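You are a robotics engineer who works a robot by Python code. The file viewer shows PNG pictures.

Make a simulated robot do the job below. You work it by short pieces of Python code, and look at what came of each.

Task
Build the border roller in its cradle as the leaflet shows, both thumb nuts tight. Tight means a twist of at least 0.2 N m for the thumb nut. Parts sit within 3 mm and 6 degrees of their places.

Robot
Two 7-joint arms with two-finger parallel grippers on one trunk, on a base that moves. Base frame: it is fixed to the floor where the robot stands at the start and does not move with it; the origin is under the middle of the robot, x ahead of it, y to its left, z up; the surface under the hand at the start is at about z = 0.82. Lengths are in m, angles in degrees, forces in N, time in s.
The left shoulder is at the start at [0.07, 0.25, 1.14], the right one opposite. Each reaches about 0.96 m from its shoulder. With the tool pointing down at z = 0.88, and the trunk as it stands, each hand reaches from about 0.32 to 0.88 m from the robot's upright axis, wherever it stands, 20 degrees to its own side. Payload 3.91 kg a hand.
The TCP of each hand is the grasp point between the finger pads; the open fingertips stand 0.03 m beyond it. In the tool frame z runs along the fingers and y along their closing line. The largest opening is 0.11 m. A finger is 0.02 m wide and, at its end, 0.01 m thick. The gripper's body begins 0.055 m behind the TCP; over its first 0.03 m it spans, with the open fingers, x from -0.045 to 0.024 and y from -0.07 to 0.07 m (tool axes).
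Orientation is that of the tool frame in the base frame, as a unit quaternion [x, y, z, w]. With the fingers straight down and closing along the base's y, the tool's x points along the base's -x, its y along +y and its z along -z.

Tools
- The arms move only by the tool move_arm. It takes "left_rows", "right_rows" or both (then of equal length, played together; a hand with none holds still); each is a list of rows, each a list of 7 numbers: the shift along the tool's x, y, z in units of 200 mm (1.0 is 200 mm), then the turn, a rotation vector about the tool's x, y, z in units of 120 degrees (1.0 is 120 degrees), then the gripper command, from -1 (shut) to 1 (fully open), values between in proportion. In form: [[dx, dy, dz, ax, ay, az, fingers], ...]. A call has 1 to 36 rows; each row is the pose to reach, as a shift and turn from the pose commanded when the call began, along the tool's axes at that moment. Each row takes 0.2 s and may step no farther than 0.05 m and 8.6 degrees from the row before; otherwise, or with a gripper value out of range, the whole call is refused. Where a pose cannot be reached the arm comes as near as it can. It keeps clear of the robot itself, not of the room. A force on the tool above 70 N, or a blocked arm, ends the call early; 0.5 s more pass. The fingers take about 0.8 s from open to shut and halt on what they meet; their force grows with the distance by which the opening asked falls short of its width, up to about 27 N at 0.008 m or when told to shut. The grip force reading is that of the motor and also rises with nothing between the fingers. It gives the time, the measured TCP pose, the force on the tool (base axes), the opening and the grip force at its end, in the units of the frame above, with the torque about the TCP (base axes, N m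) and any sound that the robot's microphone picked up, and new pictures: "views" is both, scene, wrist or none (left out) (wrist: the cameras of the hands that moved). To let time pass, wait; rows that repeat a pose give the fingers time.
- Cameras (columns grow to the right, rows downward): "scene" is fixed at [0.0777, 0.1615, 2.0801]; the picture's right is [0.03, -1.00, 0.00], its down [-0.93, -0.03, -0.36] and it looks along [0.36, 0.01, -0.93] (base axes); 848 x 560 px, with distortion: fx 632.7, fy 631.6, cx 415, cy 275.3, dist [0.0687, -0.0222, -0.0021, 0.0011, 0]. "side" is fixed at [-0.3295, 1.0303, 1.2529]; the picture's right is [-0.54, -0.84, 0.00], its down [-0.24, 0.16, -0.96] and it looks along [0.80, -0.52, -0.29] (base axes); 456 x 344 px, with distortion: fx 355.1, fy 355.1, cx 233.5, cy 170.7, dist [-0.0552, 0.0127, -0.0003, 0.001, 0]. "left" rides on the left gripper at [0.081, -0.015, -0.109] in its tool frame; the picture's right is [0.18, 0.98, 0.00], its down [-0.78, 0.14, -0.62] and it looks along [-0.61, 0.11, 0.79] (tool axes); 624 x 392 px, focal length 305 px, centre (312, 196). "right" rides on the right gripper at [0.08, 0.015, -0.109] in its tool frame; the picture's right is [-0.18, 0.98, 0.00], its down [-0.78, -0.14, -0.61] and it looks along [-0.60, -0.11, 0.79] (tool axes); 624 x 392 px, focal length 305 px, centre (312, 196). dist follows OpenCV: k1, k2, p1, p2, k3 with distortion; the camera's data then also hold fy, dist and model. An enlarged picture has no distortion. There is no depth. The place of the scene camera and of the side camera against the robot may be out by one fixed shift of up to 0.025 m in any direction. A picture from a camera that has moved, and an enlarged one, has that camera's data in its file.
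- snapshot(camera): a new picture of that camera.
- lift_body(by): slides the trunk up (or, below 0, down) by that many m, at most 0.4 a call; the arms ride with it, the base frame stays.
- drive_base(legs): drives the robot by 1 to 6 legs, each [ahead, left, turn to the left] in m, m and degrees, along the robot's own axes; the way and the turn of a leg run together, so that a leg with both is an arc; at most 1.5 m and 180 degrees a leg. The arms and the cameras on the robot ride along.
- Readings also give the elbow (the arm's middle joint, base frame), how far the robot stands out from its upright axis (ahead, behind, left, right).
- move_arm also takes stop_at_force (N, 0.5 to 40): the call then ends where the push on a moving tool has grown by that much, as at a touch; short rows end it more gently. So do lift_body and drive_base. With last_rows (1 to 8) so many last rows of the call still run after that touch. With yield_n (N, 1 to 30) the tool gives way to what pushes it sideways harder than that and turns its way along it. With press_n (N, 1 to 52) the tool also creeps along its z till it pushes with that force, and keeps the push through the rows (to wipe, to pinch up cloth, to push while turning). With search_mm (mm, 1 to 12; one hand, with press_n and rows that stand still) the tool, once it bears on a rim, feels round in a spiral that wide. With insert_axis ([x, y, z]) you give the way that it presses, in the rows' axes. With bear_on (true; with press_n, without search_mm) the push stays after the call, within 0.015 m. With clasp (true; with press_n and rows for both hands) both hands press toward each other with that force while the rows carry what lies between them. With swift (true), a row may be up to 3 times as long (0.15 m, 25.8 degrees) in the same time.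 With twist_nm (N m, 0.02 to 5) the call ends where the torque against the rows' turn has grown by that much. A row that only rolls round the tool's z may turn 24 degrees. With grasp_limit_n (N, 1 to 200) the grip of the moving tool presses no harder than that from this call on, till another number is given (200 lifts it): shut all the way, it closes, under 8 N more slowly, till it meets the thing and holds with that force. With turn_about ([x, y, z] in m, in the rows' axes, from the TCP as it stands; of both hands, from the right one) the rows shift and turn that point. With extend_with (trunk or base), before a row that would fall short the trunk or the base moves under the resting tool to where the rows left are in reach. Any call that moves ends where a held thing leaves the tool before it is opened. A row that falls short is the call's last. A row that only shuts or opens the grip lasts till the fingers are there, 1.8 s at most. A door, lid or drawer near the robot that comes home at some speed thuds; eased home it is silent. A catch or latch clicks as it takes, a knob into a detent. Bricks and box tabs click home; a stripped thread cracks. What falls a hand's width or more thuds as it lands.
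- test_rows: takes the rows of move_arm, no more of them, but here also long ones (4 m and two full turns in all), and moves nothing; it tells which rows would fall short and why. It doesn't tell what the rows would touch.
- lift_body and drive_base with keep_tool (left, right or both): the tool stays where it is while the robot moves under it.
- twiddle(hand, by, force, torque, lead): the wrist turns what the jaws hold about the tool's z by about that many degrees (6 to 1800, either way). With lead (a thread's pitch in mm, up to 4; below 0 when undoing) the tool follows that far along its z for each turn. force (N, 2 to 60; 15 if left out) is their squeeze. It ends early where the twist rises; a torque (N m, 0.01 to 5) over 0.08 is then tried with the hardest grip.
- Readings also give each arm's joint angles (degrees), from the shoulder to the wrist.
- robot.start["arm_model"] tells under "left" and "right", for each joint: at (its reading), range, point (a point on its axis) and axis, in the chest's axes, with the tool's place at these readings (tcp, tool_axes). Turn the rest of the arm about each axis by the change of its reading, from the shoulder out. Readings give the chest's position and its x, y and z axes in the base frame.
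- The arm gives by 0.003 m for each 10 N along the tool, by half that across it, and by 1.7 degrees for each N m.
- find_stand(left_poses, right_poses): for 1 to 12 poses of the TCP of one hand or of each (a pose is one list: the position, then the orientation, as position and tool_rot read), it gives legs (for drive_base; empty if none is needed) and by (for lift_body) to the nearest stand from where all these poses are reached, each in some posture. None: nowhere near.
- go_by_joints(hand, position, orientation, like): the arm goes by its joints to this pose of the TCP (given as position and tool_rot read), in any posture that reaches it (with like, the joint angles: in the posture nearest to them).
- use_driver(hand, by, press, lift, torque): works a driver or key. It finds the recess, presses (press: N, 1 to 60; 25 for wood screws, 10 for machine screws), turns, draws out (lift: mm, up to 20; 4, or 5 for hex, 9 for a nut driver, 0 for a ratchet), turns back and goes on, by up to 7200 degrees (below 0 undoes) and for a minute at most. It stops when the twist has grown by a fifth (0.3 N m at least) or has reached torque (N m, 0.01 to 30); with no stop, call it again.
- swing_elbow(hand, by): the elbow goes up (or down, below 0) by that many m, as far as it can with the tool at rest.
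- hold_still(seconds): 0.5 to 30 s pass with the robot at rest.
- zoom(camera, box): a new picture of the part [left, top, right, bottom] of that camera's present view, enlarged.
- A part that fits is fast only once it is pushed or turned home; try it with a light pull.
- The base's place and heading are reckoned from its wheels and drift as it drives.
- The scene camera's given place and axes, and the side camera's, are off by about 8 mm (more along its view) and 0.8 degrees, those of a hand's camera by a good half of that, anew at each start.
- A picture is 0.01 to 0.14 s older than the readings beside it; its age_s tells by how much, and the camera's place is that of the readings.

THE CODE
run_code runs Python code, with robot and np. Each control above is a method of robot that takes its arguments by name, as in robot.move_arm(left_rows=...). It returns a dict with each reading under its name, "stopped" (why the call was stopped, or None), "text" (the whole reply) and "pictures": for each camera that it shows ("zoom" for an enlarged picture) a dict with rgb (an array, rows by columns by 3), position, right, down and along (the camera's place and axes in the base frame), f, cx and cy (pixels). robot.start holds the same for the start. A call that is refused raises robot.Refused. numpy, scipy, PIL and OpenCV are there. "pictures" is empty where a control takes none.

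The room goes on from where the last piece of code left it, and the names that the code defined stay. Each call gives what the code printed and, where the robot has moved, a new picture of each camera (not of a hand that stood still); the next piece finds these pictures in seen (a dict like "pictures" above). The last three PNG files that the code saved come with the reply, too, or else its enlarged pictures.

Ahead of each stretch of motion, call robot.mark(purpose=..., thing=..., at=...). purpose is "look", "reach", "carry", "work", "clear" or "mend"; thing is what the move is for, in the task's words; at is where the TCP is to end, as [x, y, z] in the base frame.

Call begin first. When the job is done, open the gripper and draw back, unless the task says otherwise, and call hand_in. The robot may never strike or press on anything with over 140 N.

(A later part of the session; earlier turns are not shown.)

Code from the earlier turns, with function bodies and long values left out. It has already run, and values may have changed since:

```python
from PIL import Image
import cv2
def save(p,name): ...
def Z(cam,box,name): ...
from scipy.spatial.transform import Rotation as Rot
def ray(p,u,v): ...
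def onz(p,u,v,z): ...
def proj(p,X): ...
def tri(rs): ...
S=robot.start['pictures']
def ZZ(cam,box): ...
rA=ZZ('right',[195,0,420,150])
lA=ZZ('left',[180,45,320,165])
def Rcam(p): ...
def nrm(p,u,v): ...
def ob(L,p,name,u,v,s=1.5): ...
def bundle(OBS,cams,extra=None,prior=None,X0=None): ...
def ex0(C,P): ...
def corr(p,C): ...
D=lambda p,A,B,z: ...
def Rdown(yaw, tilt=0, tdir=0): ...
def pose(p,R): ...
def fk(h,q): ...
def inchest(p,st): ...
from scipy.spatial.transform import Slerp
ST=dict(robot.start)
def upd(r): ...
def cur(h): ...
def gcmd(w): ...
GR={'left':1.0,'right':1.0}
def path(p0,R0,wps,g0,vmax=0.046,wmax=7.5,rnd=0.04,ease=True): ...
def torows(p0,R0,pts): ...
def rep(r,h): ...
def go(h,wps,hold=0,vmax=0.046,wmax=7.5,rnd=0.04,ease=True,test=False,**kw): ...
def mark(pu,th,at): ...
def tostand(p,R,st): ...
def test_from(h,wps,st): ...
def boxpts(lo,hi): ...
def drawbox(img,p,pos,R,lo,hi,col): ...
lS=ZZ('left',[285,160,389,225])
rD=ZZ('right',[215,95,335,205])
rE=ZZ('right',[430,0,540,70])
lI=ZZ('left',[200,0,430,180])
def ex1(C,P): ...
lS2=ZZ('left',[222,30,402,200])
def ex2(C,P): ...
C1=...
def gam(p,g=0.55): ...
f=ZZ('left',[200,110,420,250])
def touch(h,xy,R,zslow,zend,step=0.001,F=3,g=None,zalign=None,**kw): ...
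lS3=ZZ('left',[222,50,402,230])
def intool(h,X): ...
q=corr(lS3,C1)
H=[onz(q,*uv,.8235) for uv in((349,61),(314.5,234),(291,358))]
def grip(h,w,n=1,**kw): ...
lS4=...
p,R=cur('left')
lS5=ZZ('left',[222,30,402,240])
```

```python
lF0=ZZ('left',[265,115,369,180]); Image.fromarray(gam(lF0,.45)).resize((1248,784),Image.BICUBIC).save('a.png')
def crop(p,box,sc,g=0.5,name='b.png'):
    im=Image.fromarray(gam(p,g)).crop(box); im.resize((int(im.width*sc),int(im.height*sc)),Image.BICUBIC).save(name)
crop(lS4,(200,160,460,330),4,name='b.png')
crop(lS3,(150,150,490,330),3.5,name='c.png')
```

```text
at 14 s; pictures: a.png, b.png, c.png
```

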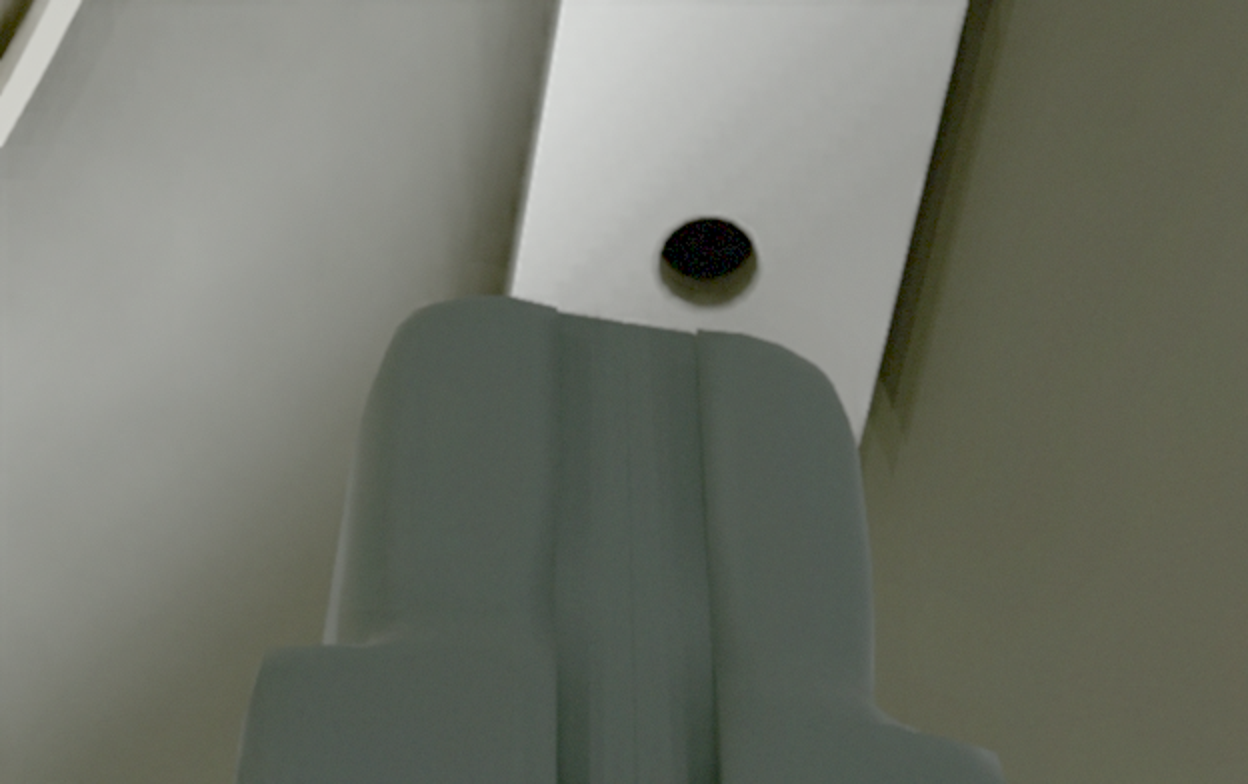

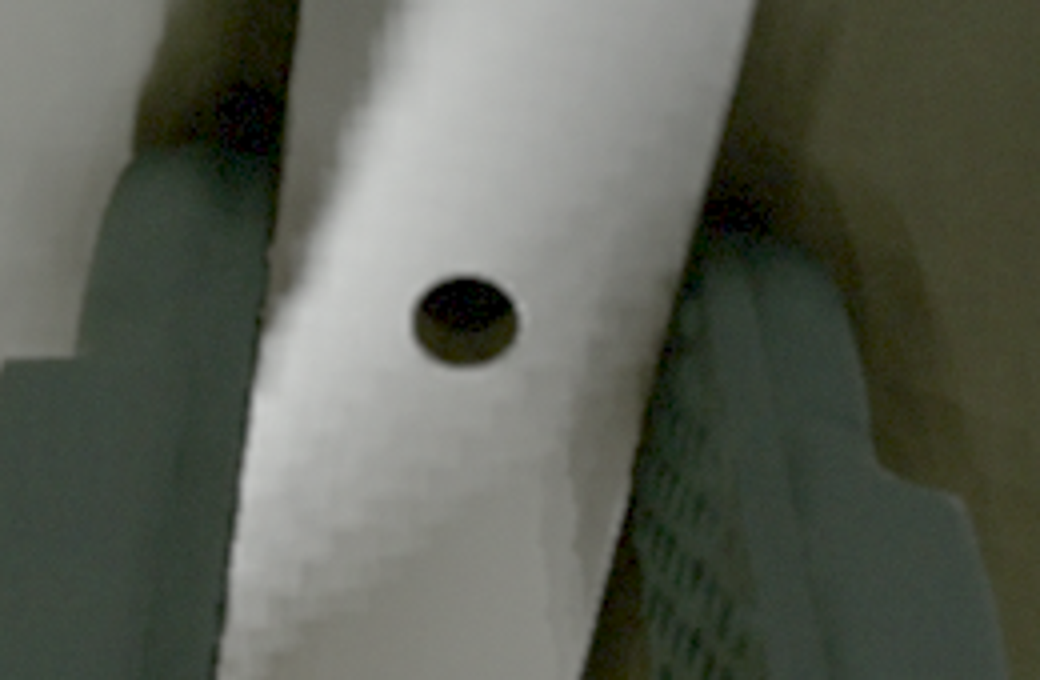

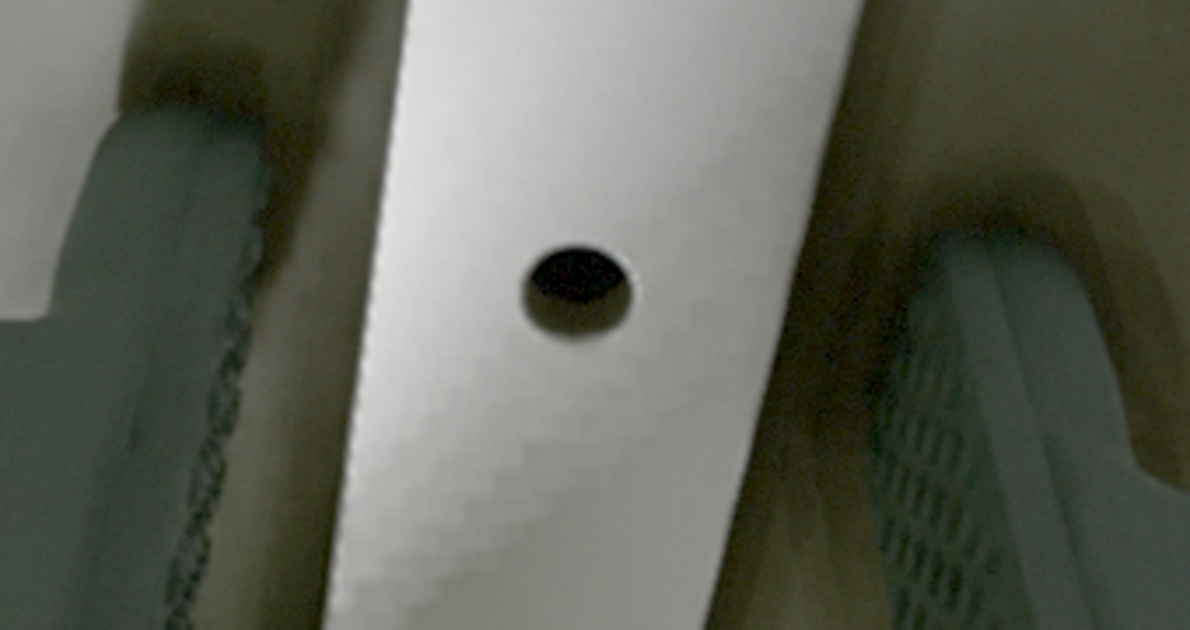

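```python
crop(f,(120,30,240,130),8,g=.45,name='a.png'); crop(f,(430,80,550,180),8,g=.45,name='b.png'); crop(lA,(60,230,220,350),6,g=.45,name='c.png')
print(f['f'],lA['f'],lF0['f'],lS3['f'],lS4['f'])
```

```text
853.3 995.5 1828.5 663.7 568.9
at 14 s; pictures: a.png, b.png, c.png
```

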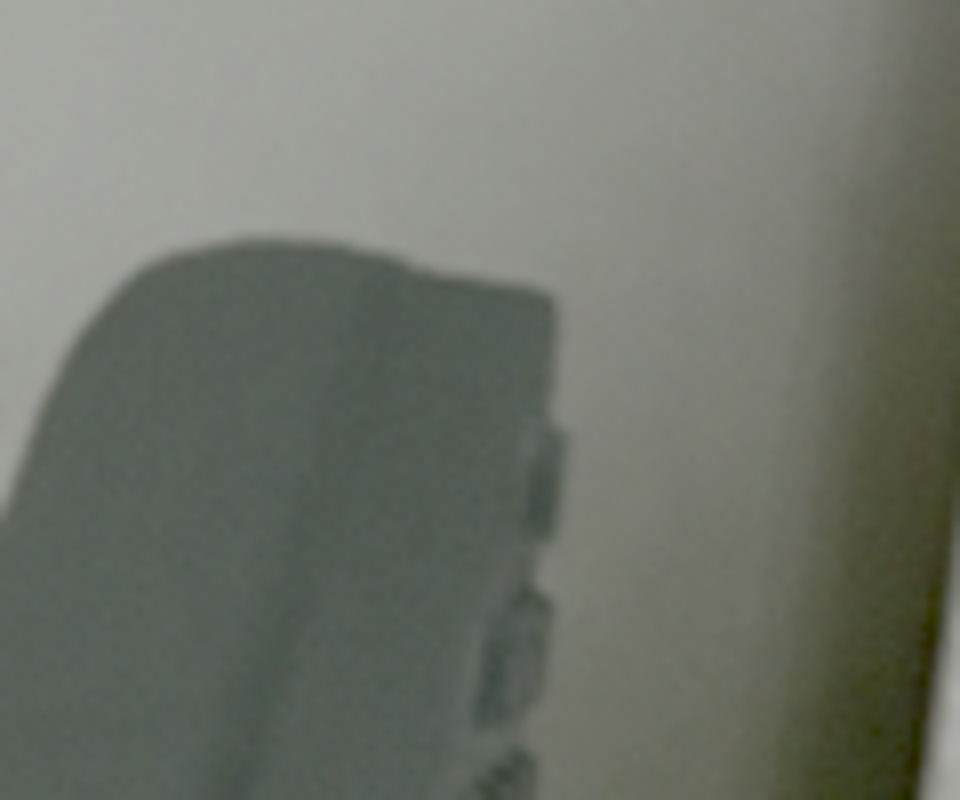

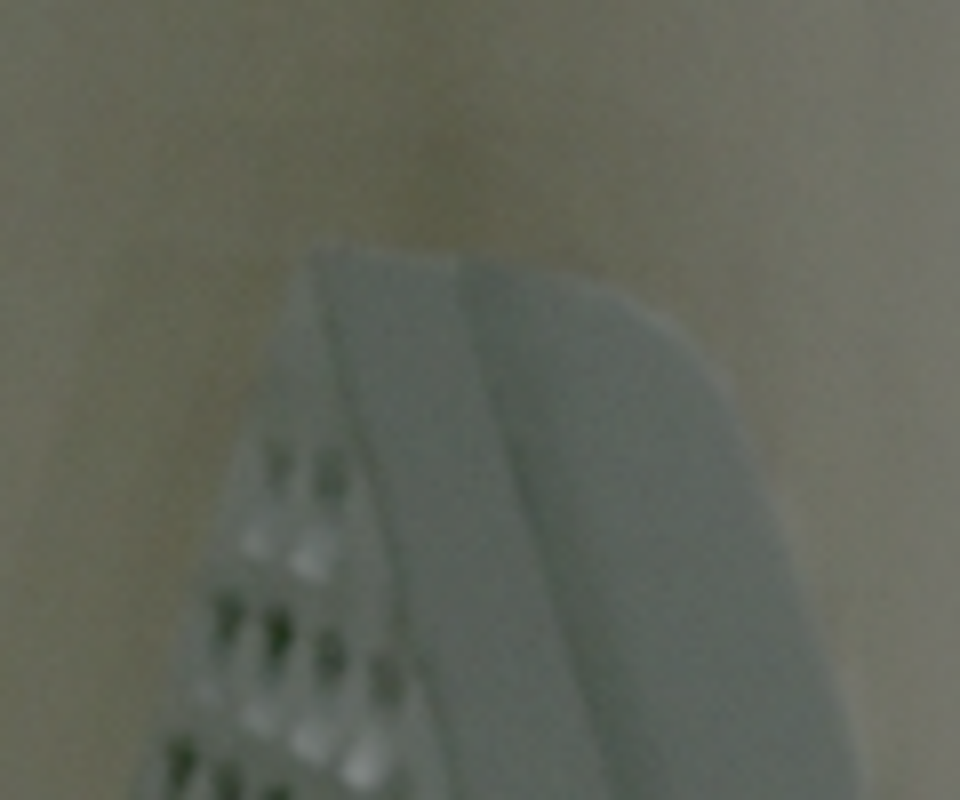

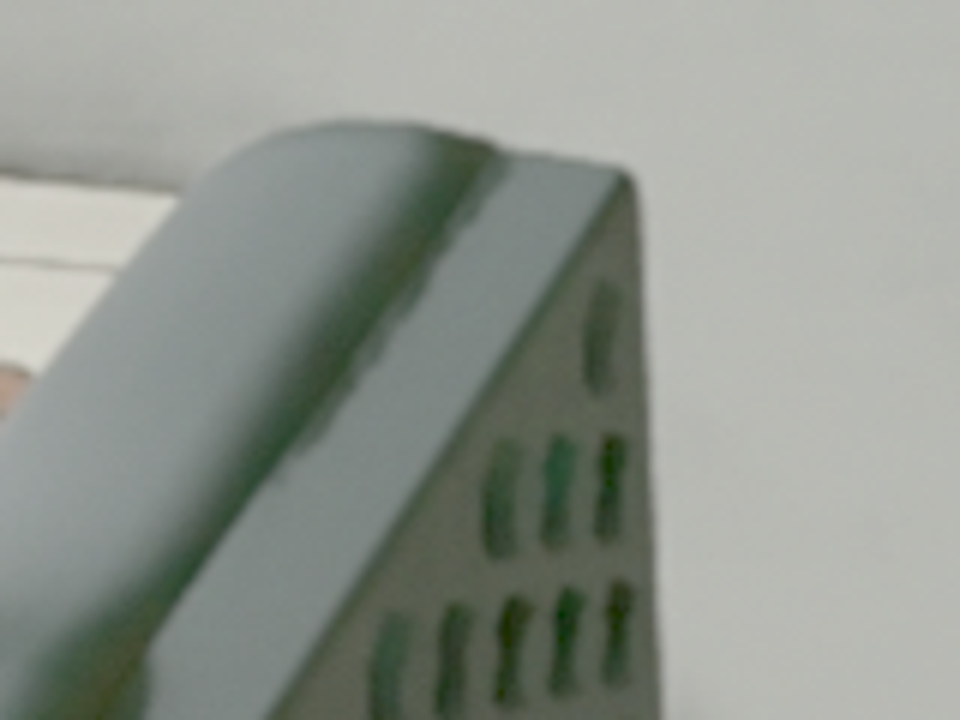

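```python
def cam_nom(h):
    sg=1 if h=='left' else -1
    # from the start picture, tool taken as exactly down
    t=np.array([.081,-.015,-.109]) if h=='left' else np.array([.080,.015,-.109])
    al=np.array([-.6052,.1106*sg,.7884]); al/=np.linalg.norm(al)
    ri=np.cross([0,0,1.],al); ri=-ri/np.linalg.norm(ri); dn=np.cross(al,ri)
    return t,np.array([ri,dn,al]).T
for h in('left','right'): print(cam_nom(h)[1].T)
def toolpose(p):
    t,Rc=cam_nom(p['cam']); R=Rcam(p)@Rc.T; return np.array(p['position'])-R@t,Rot.from_matrix(R)
def ypr(R): return np.round((R*Rot.from_quat([0,1,0,0]).inv()).as_euler('zyx',degrees=True),2)
for n,p in dict(start=S['left'],lA=lA,lS=lS,lI=lI,lS2=lS2,f=f,lS3=lS3,lS4=lS4,lS5=lS5,lF0=lF0,rstart=S['right'],rA=rA,rD=rD,rE=rE).items():
    a,b=toolpose(p); print(n,a,ypr(b))
```

```text
[[ 0.1798  0.9837 -0.    ]
 [-0.7755  0.1417 -0.6152]
 [-0.6052  0.1106  0.7884]]
[[-0.1798  0.9837 -0.    ]
 [-0.7755 -0.1417 -0.6152]
 [-0.6052 -0.1106  0.7884]]
start [0.5068 0.3281 1.1463] [-0.08  0.12  0.06]
lA [0.5068 0.3281 1.1463] [-0.08  0.12  0.06]
lS [0.5727 0.7976 1.146 ] [-0.04  0.1  -0.08]
lI [0.5727 0.7976 1.146 ] [-0.04  0.1  -0.08]
lS2 [0.814  0.8813 0.9079] [-106.27    0.09   -0.03]
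f [0.814  0.8813 0.9079] [-106.27    0.09   -0.03]
lS3 [0.8102 0.8784 0.8509] [-106.81   -0.14   -0.11]
lS4 [0.8098 0.8796 0.8507] [-106.77   -0.08   -0.09]
lS5 [0.7667 0.8811 0.9573] [-107.12   -0.02    0.09]
lF0 [0.7667 0.8811 0.9573] [-107.12   -0.02    0.09]
rstart [ 0.3996 -0.143   1.1346] [-0.04  0.09  0.04]
rA [ 0.3996 -0.143   1.1346] [-0.04  0.09  0.04]
rD [0.464  0.3269 1.1336] [ 0.1   0.1  -0.14]
rE [0.464  0.3269 1.1336] [ 0.1   0.1  -0.14]
at 14 s; pictures: none, as the robot has not moved
```

```python
def toolcam(p,C=None):
    """picture with the camera expressed in the hand frame"""
    t,Rc=cam_nom(p['cam']); q=dict(p)
    if C is not None:
        c=C[p['cam']]; t=t+Rc@c[:3]; Rc=Rc@Rot.from_rotvec(c[3:]).as_matrix()
    q['position']=t; q['right'],q['down'],q['along']=Rc.T; return q
PADL=[(f,189.5,66.5,-.025),(f,469,110.4,.025),(lA,165.3,258.3,-.055),(lF0,314,161,0)]
rs=[]
for p,u,v,y in PADL:
    o,dd=ray(toolcam(p,C1),u,v); rs.append((o-[0,y,0],dd))
print('pad corner',tri(rs))
for nm,p,uvs in(('lS3',lS3,((349,61),(314.5,234),(291,358))),('lS4',lS4,((346,93.5),(316.3,240),(295,346.5))),('lS2',lS2,((332,53),(306,200.5),(285.5,316)))):
    q=toolcam(p,C1); H=[onz(q,*uv,.03) for uv in uvs]; k=.08/np.linalg.norm(H[0]-H[2]); z=q['position'][2]+(.03-q['position'][2])*k
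    H=[onz(q,*uv,z) for uv in uvs]; print(nm,H[1],np.linalg.norm(H[0]-H[1]),np.linalg.norm(H[1]-H[2]),'world z',toolpose(p)[0][2]-z)
```

```text
pad corner (array([ 0.0098, -0.001 ,  0.0303]), [0.0004086729460524672, 0.00015027956442395385, 0.00026479344844635984, 2.6748921470378532e-05])
lS3 [ 0.0005 -0.0015  0.0304] 0.040501274205490684 0.03949942660559863 world z 0.8205763214479581
lS4 [ 0.0001 -0.0008  0.0301] 0.0402136567391651 0.0397863961217954 world z 0.820584012601403
lS2 [-0.0018 -0.0035  0.0865] 0.04011726270297283 0.03988274991376982 world z 0.8213668293387553
at 14 s; pictures: none, as the robot has not moved
```

```python
def ellfit(p,uv,rad,thr=None,dark=True):
    pass
lS6=ZZ('left',[280,10,400,150]); Image.fromarray(gam(lS6)).resize((1248,784),Image.BICUBIC).save('a.png')
q=corr(lS5,C1); H=[onz(q,*uv,.821) for uv in((373.3,10.5),(351.3,114.5),(334,199))]
dv=H[0]-H[2]; print(H,np.linalg.norm(dv),np.degrees(np.arctan2(dv[1],dv[0]))-180)
q=corr(lS5,C1); print('lid corner',onz(q,247,128,.83),onz(q,247,128,.845))
```

```text
[array([0.7929, 0.917 , 0.821 ]), array([0.7812, 0.8784, 0.821 ]), array([0.7697, 0.8401, 0.821 ])] 0.08037923592981105 -106.77735132747341
lid corner [0.7374 0.8814 0.83  ] [0.7398 0.8866 0.845 ]
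at 14 s; pictures: a.png
```

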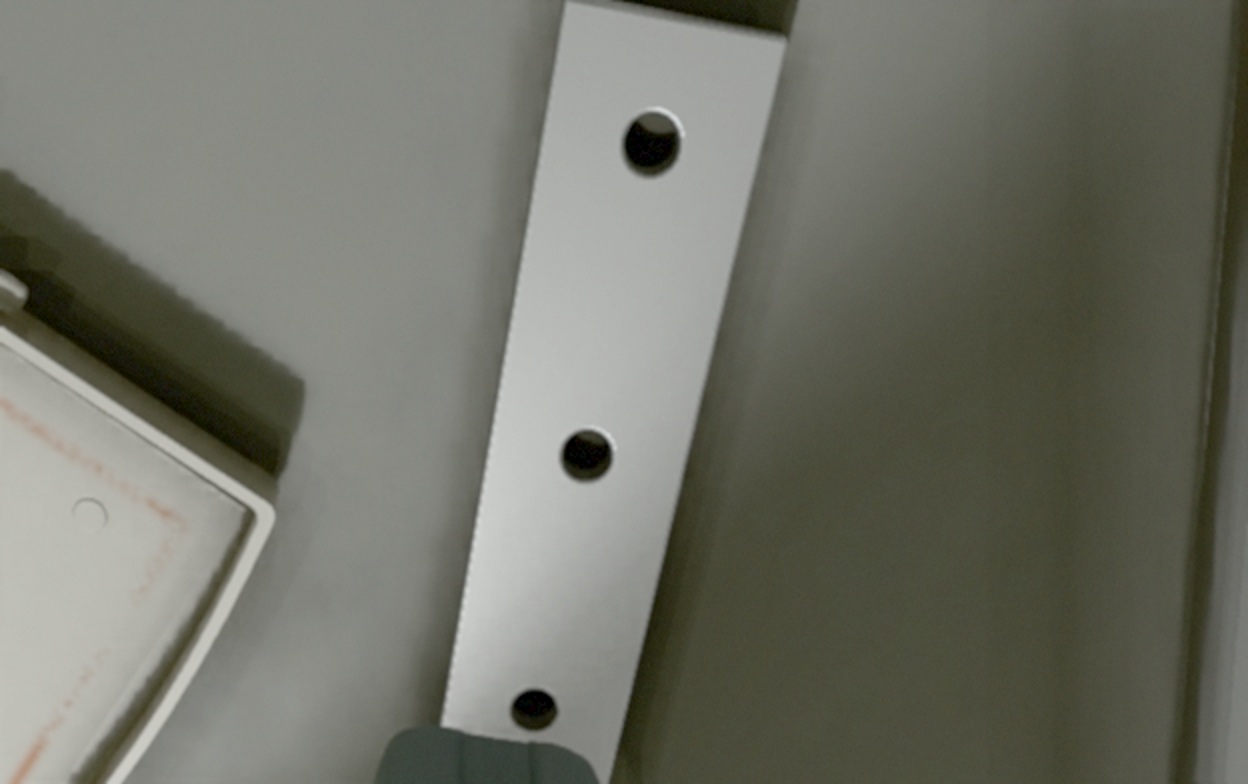

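```python
def snap(h):
    p=robot.snapshot(camera=h)['pictures'][h]; p['cam']=h; return p
def cur(h):
    return toolpose(snap(h))
def rep(r,h):
    p,R=cur(h)
    print(h,'t',r.get('time_s'),'p',p,'ypr',ypr(R),'| read',ST[h+'_position'],'F',ST[h+'_contact_force'],'M',ST[h+'_moment'],'w',ST[h+'_width'],'g',ST[h+'_grip_force'])
    print('   q',ST[h+'_joint angles'],'elbow',ST[h+'_elbow'],'chest',ST['chest position'])
    ex=[l for l in r['text'].split('\n') if not any(l.startswith(k) for k in('left_','right_','time_s','trunk travel','robot x','stands out','chest '))]
    if ex: print('   ',ex)
def slowend(pts,zs,g=None):
    p,R,g0=pts[-1]; return pts+[(np.r_[p[:2],z],R,g0 if g is None else g) for z in zs]
def play(h,pts,p0=None,R0=None,**kw):
    if p0 is None: p0,R0=cur(h)
    r=upd(robot.move_arm(**{h+'_rows':torows(p0,R0,pts)},**kw)); GR[h]=pts[-1][2]; rep(r,h); return r
mark('mend','top plate of the border roller',(.7815,.8784,.846))
p0,R0=cur('left'); Rg=Rdown(-106.8); xy=np.array([.7818,.8782])
pts=path(p0,R0,[(np.r_[xy,.905],Rg,gcmd(.04)),(np.r_[xy,.86],Rg,gcmd(.04))],gcmd(.03),vmax=.03)
pts=slowend(pts,[.854,.850,.8475,.846,.846,.846,.846])
r=play('left',pts,p0,R0)
lS7=ZZ('left',[222,50,402,230]); Image.fromarray(gam(lS7)).resize((1248,784),Image.BICUBIC).save('a.png')
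```

```text
left t 16.7 p [0.7822 0.879  0.8505] ypr [-106.55   -0.15    0.08] | read [0.7803, 0.8812, 0.8492] F [1.0, 1.0, 12.1] M [0.08, 0.24, 0.0] w 0.0393 g 0.0
   q [77.8, 45.2, -84.1, 65.3, 83.3, -83.7, -86.5] elbow [0.4234, 0.9903, 1.0841] chest [0.0685, 0.4676, 1.1443]
    ["left joints allow a turn about the tool's z of: [80.0, -260.0]"]
at 17 s; pictures: scene, left, side, a.png
```

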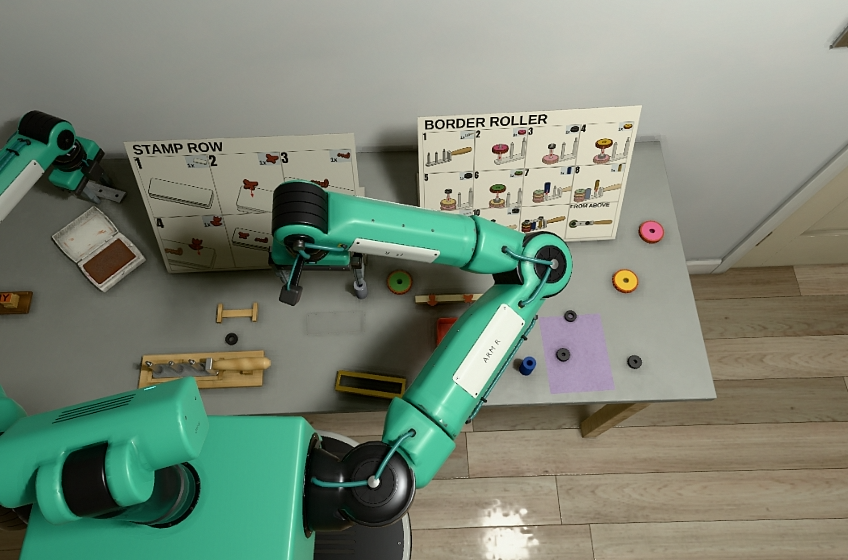

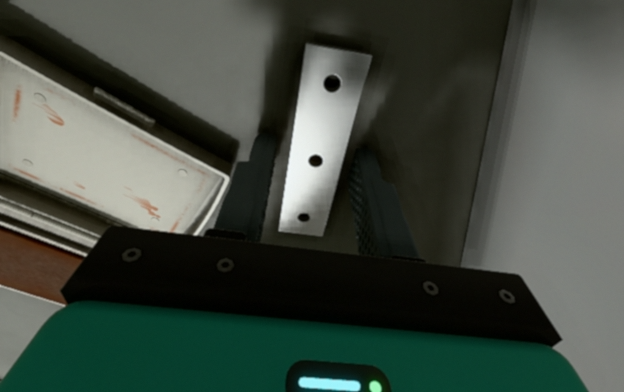

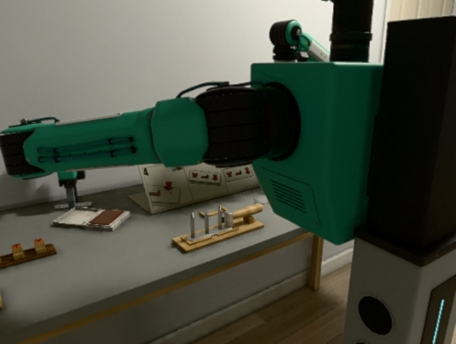

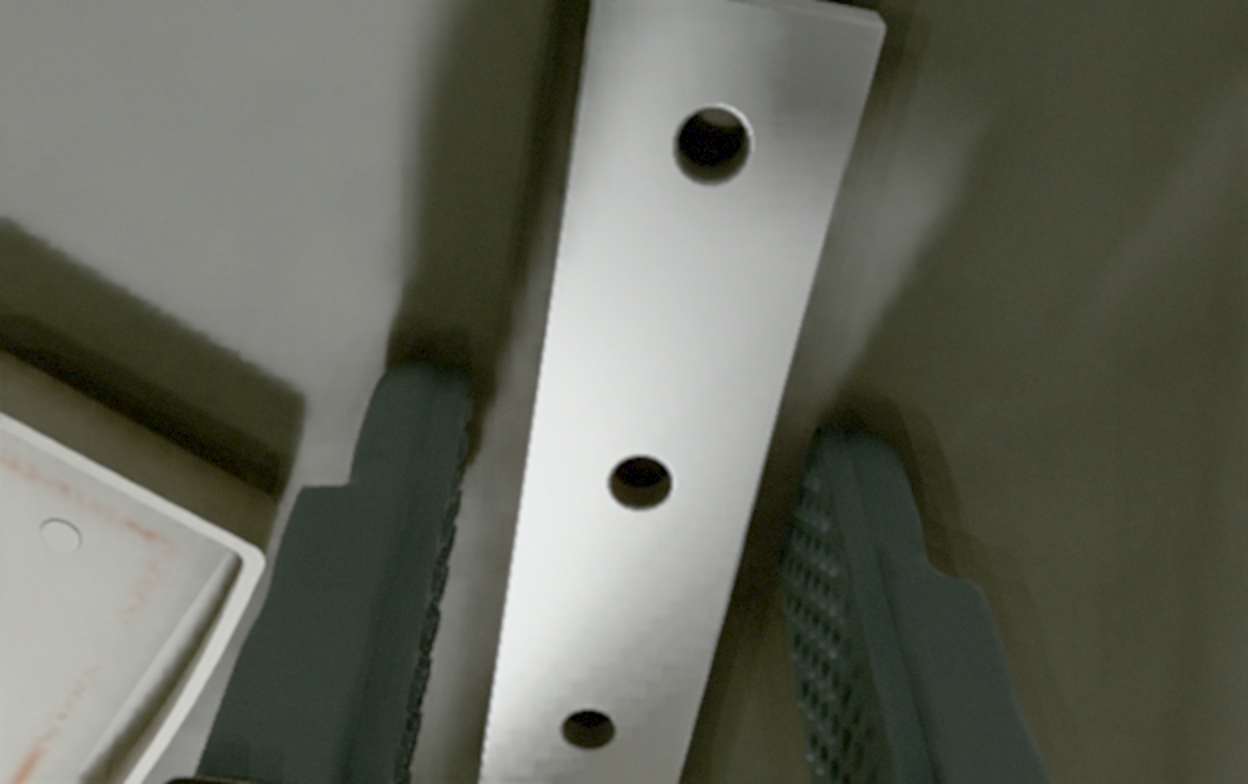

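```python
z1=ZZ('side',[35,172,111,229]); Image.fromarray(gam(z1)).resize((1368,1041),Image.BICUBIC).save('a.png')
z2=ZZ('scene',[30,140,171,234]); Image.fromarray(gam(z2)).resize((1272,848),Image.BICUBIC).save('b.png')
lS8=ZZ('left',[268,122,372,187]); Image.fromarray(gam(lS8,.45)).resize((1248,784),Image.BICUBIC).save('c.png')
```

```text
at 17 s; pictures: a.png, b.png, c.png
```

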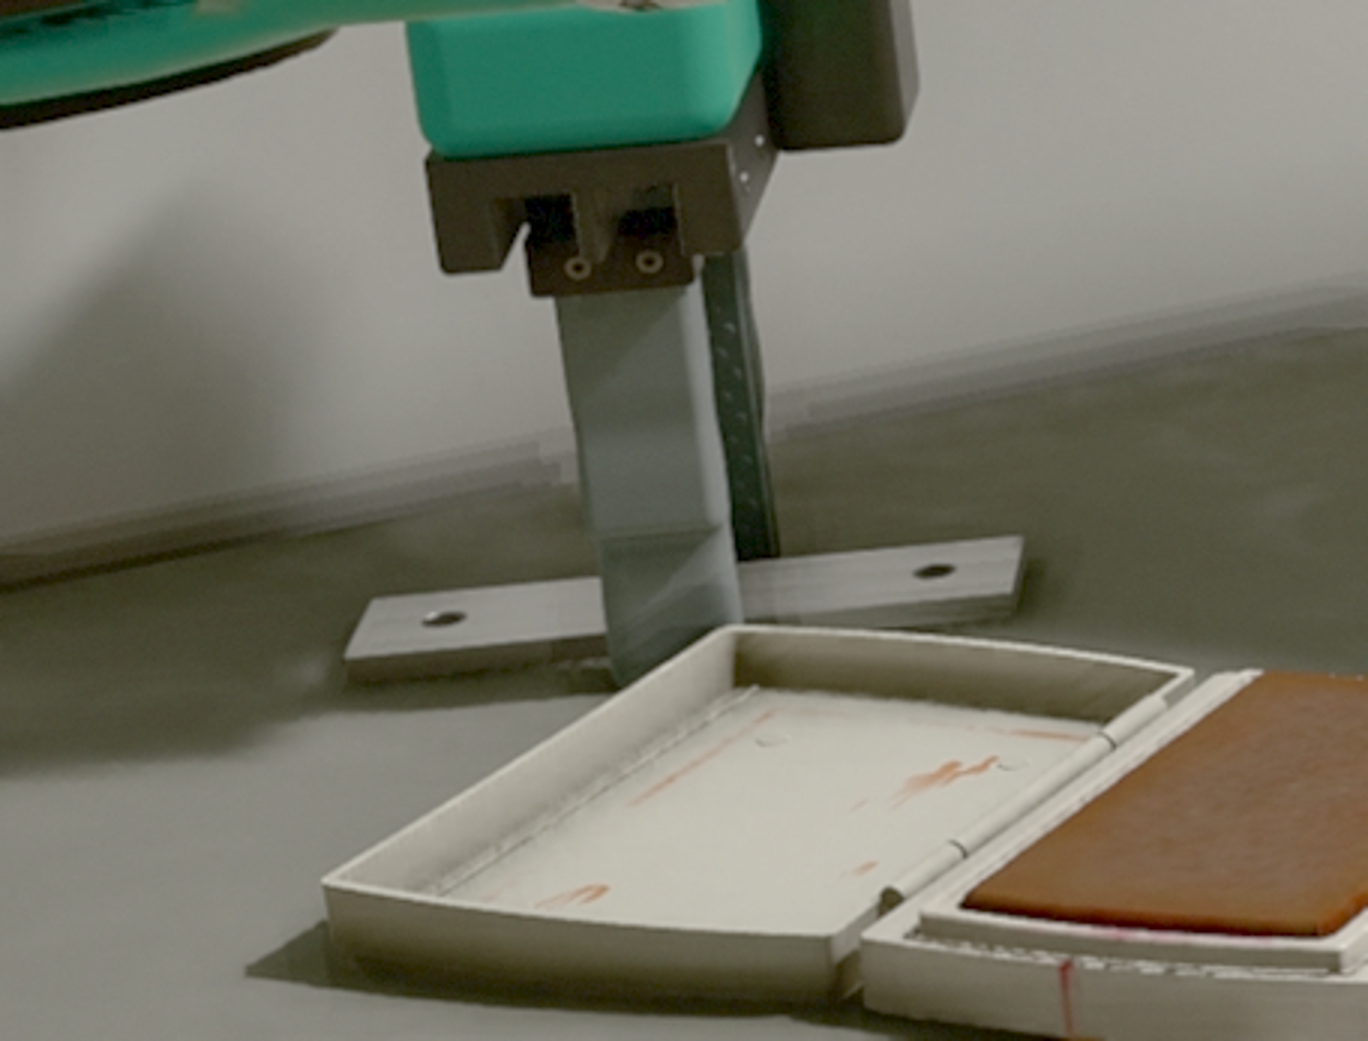

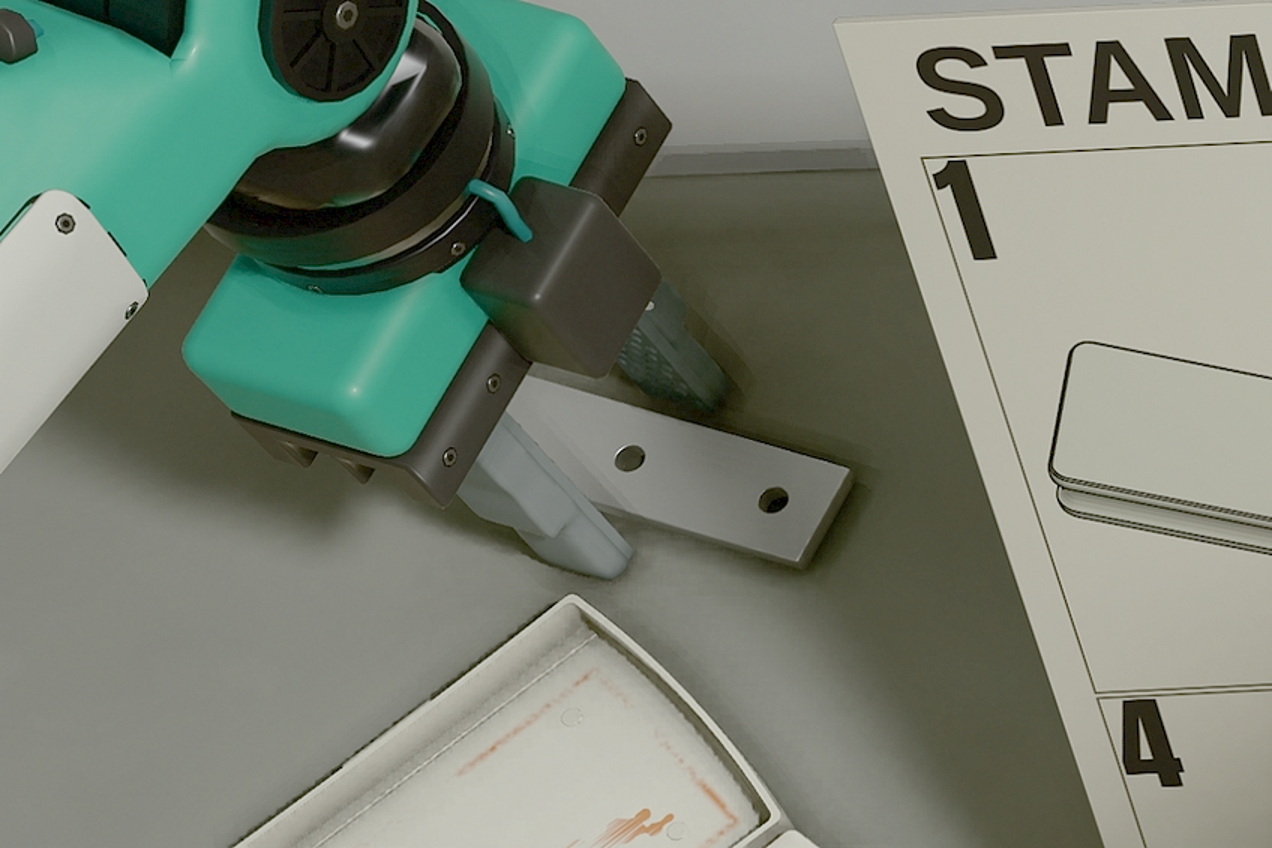

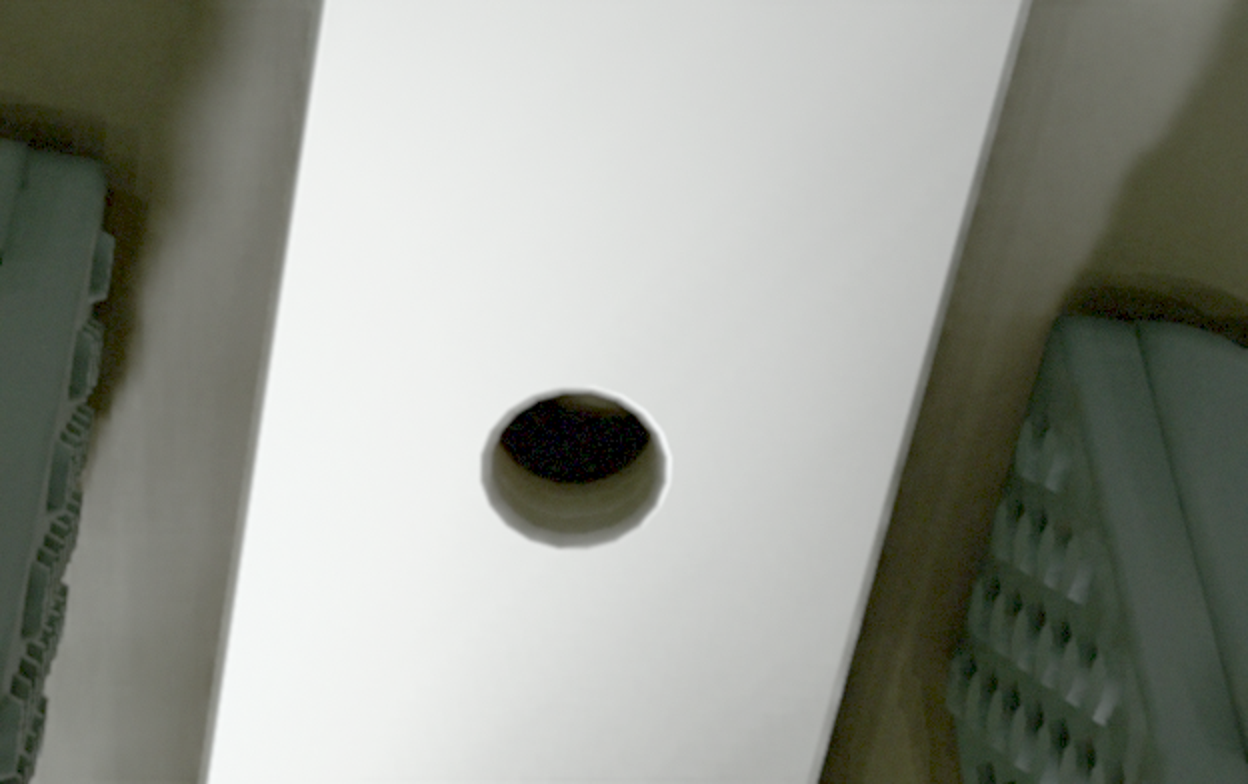

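```python
g=GR['left']
rows=[[0,0,-.0026/.2,0,0,0,g]]+[[0,0,-.0026/.2,0,0,0,-1]]*7
r=upd(robot.move_arm(left_rows=rows,grasp_limit_n=15)); GR['left']=-1; rep(r,'left')
lS9=ZZ('left',[268,122,372,187]); Image.fromarray(gam(lS9,.45)).resize((1248,784),Image.BICUBIC).save('c.png')
z3=ZZ('side',[35,172,111,229]); Image.fromarray(gam(z3)).resize((1368,1041),Image.BICUBIC).save('a.png')
lS9w=ZZ('left',[222,30,402,240])
```

```text
left t 19.0 p [0.7807 0.8805 0.8511] ypr [-107.02   -0.08   -0.04] | read [0.7806, 0.8811, 0.8496] F [-2.7, 2.1, 6.1] M [-0.03, 0.11, 0.01] w 0.0277 g 13.1
   q [77.8, 45.3, -84.0, 65.4, 83.2, -83.8, -86.8] elbow [0.4234, 0.9903, 1.0841] chest [0.0686, 0.4679, 1.1442]
    ["left joints allow a turn about the tool's z of: [80.0, -260.0]"]
at 19 s; pictures: scene, left, side, c.png, a.png
```

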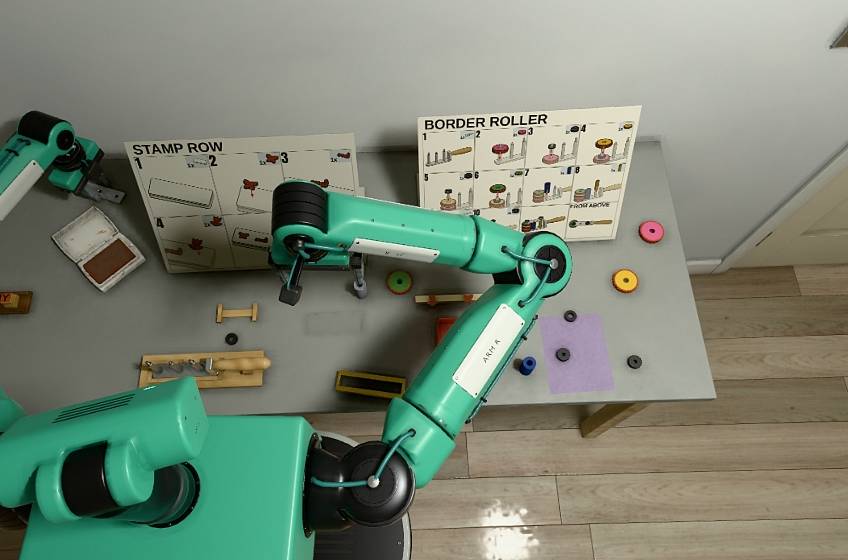

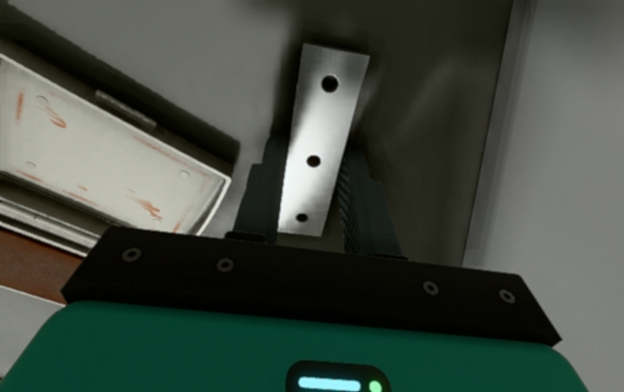

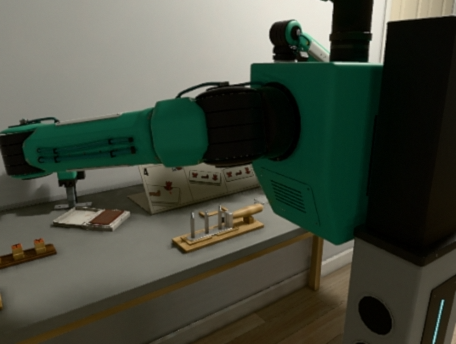

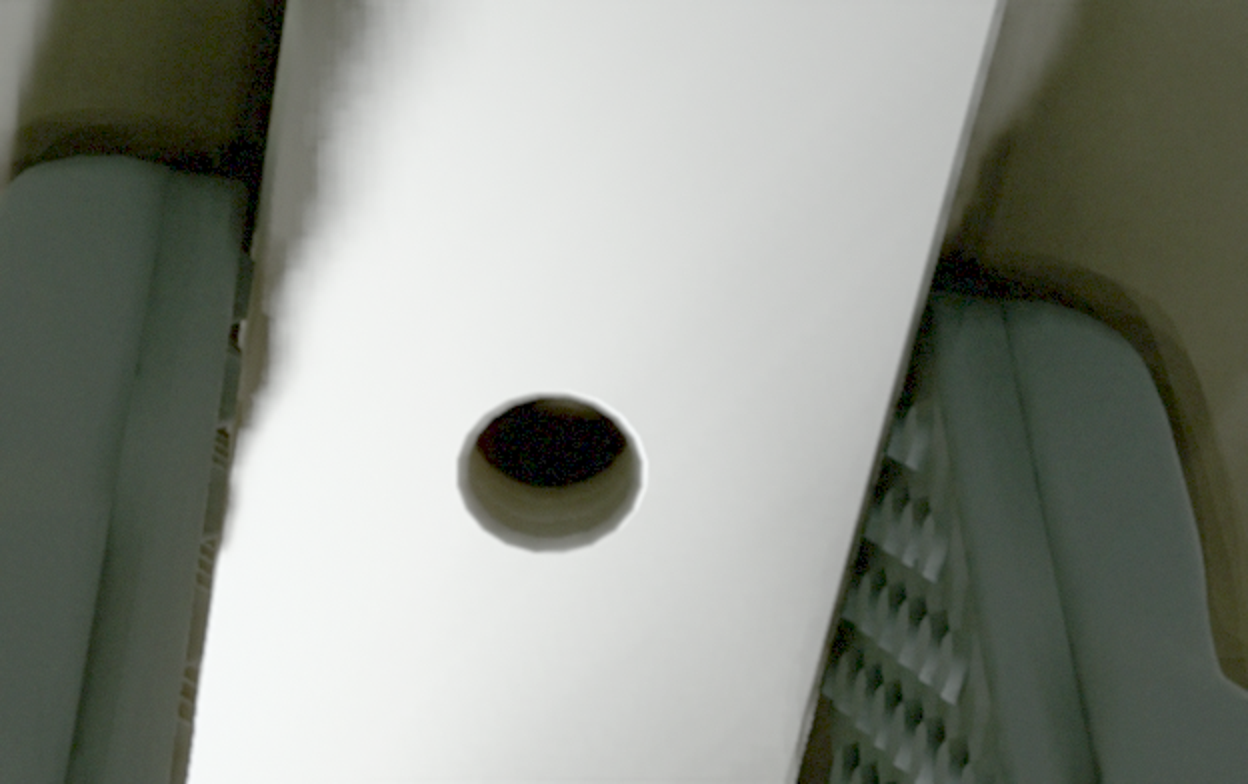

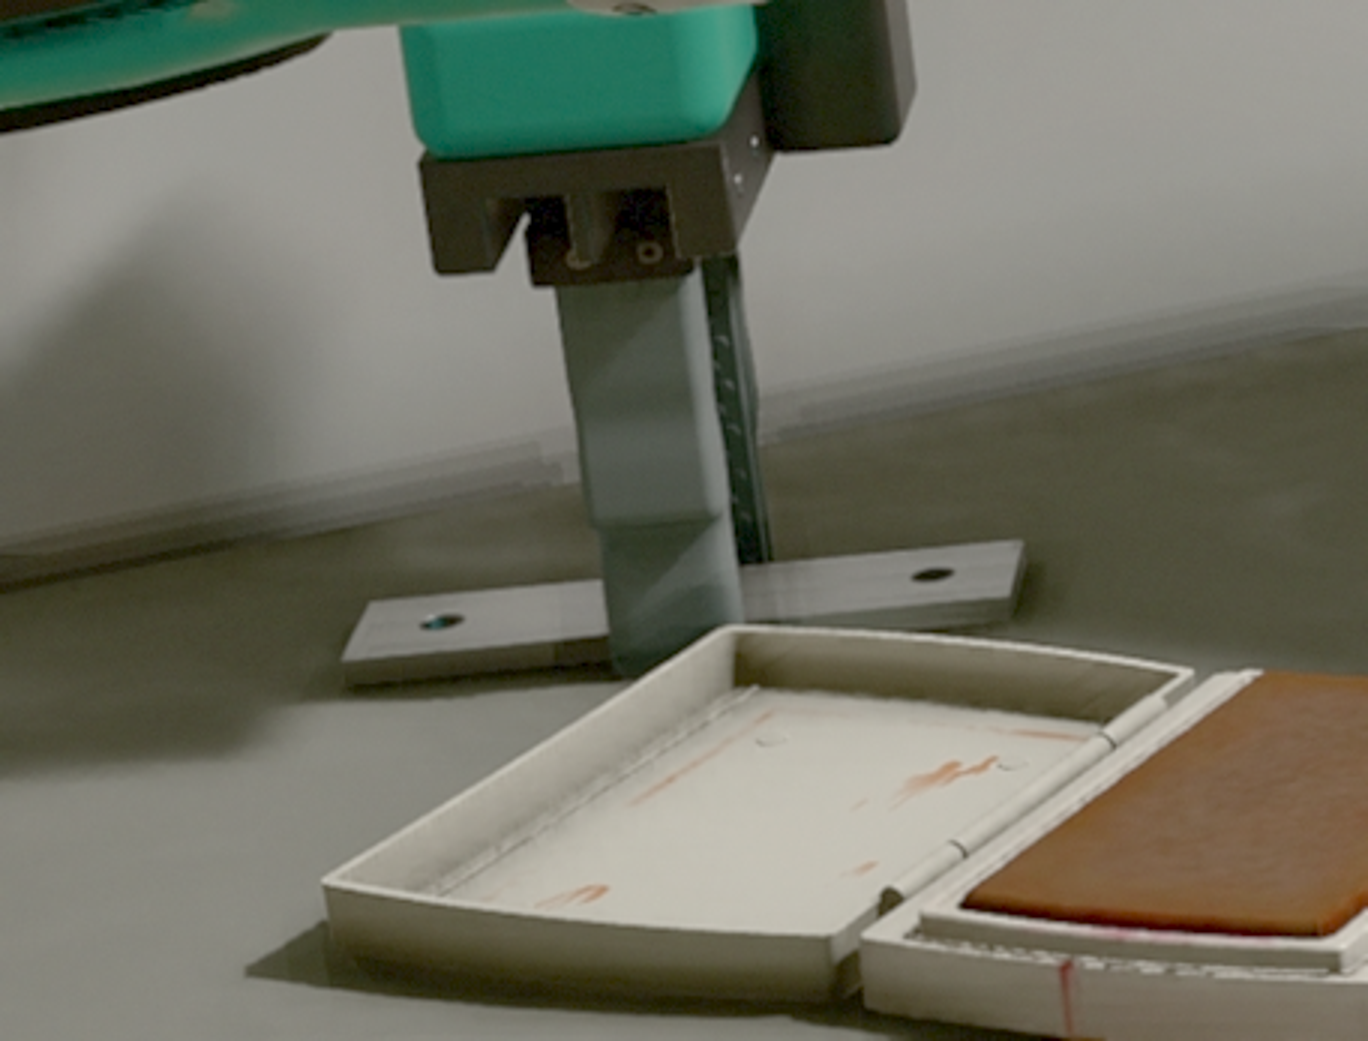

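```python
def holefit(p,uv,rad,dark=True,n=72):
    """outer rim of a hole/disc by strongest radial edge; returns ellipse centre"""
    from scipy.ndimage import map_coordinates,gaussian_filter
    im=gaussian_filter(p['rgb'].astype(float).mean(2),1.0)
    return im
def shift(a,b,box):
    A=cv2.cvtColor(a['rgb'],cv2.COLOR_RGB2GRAY).astype(np.float32); B=cv2.cvtColor(b['rgb'],cv2.COLOR_RGB2GRAY).astype(np.float32)
    x0,y0,x1,y1=box; m=25
    res=cv2.matchTemplate(B[max(0,y0-m):y1+m,max(0,x0-m):x1+m],A[y0:y1,x0:x1],cv2.TM_CCOEFF_NORMED)
    _,mx,_,(ix,iy)=cv2.minMaxLoc(res)
    sub=lambda v: 0.5*(v[0]-v[2])/(v[0]-2*v[1]+v[2])
    dx=sub(res[iy,ix-1:ix+2]) if 0<ix<res.shape[1]-1 else 0; dy=sub(res[iy-1:iy+2,ix]) if 0<iy<res.shape[0]-1 else 0
    return np.round([ix+dx-(x0-max(0,x0-m)),iy+dy-(y0-max(0,y0-m)),mx],2)
mark('carry','top plate of the border roller',(.781,.880,.859))
rows=[[0,0,-d/.2,0,0,0,-1] for d in(.0015,.003,.005,.0075,.01,.01)]
r=upd(robot.move_arm(left_rows=rows)); rep(r,'left')
a1=ZZ('left',[268,122,372,187]); print(shift(lS9,a1,(220,185,335,285)))
r=upd(robot.hold_still(seconds=1.5)); rep(r,'left')
a2=ZZ('left',[268,122,372,187]); print(shift(lS9,a2,(220,185,335,285)),shift(a1,a2,(220,185,335,285)))
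Image.fromarray(gam(a2,.45)).resize((1248,784),Image.BICUBIC).save('c.png')
z3=ZZ('side',[35,172,111,229]); Image.fromarray(gam(z3)).resize((1368,1041),Image.BICUBIC).save('a.png')
```

```text
left t 20.3 p [0.7822 0.8788 0.8578] ypr [-106.96    0.02   -0.05] | read [0.7814, 0.8809, 0.8552] F [-0.1, 0.0, 0.5] M [0.02, 0.0, 0.01] w 0.0277 g 13.9
   q [78.3, 45.4, -83.7, 65.7, 83.3, -84.5, -86.6] elbow [0.4257, 0.9882, 1.0875] chest [0.069, 0.4689, 1.1434]
    ["left joints allow a turn about the tool's z of: [80.0, -260.0]"]
[ 0.01 -0.06  1.  ]
left t 21.8 p [0.7822 0.8788 0.8577] ypr [-106.95    0.02   -0.05] | read [0.7815, 0.8809, 0.855] F [0.0, -0.1, 0.1] M [0.02, 0.0, 0.01] w 0.0277 g 13.8
   q [78.3, 45.4, -83.7, 65.7, 83.3, -84.5, -86.6] elbow [0.4257, 0.9882, 1.0875] chest [0.069, 0.4689, 1.1434]
[-0.02 -0.06  1.  ] [-0.03 -0.    1.  ]
at 22 s; pictures: scene, left, side, c.png, a.png
```

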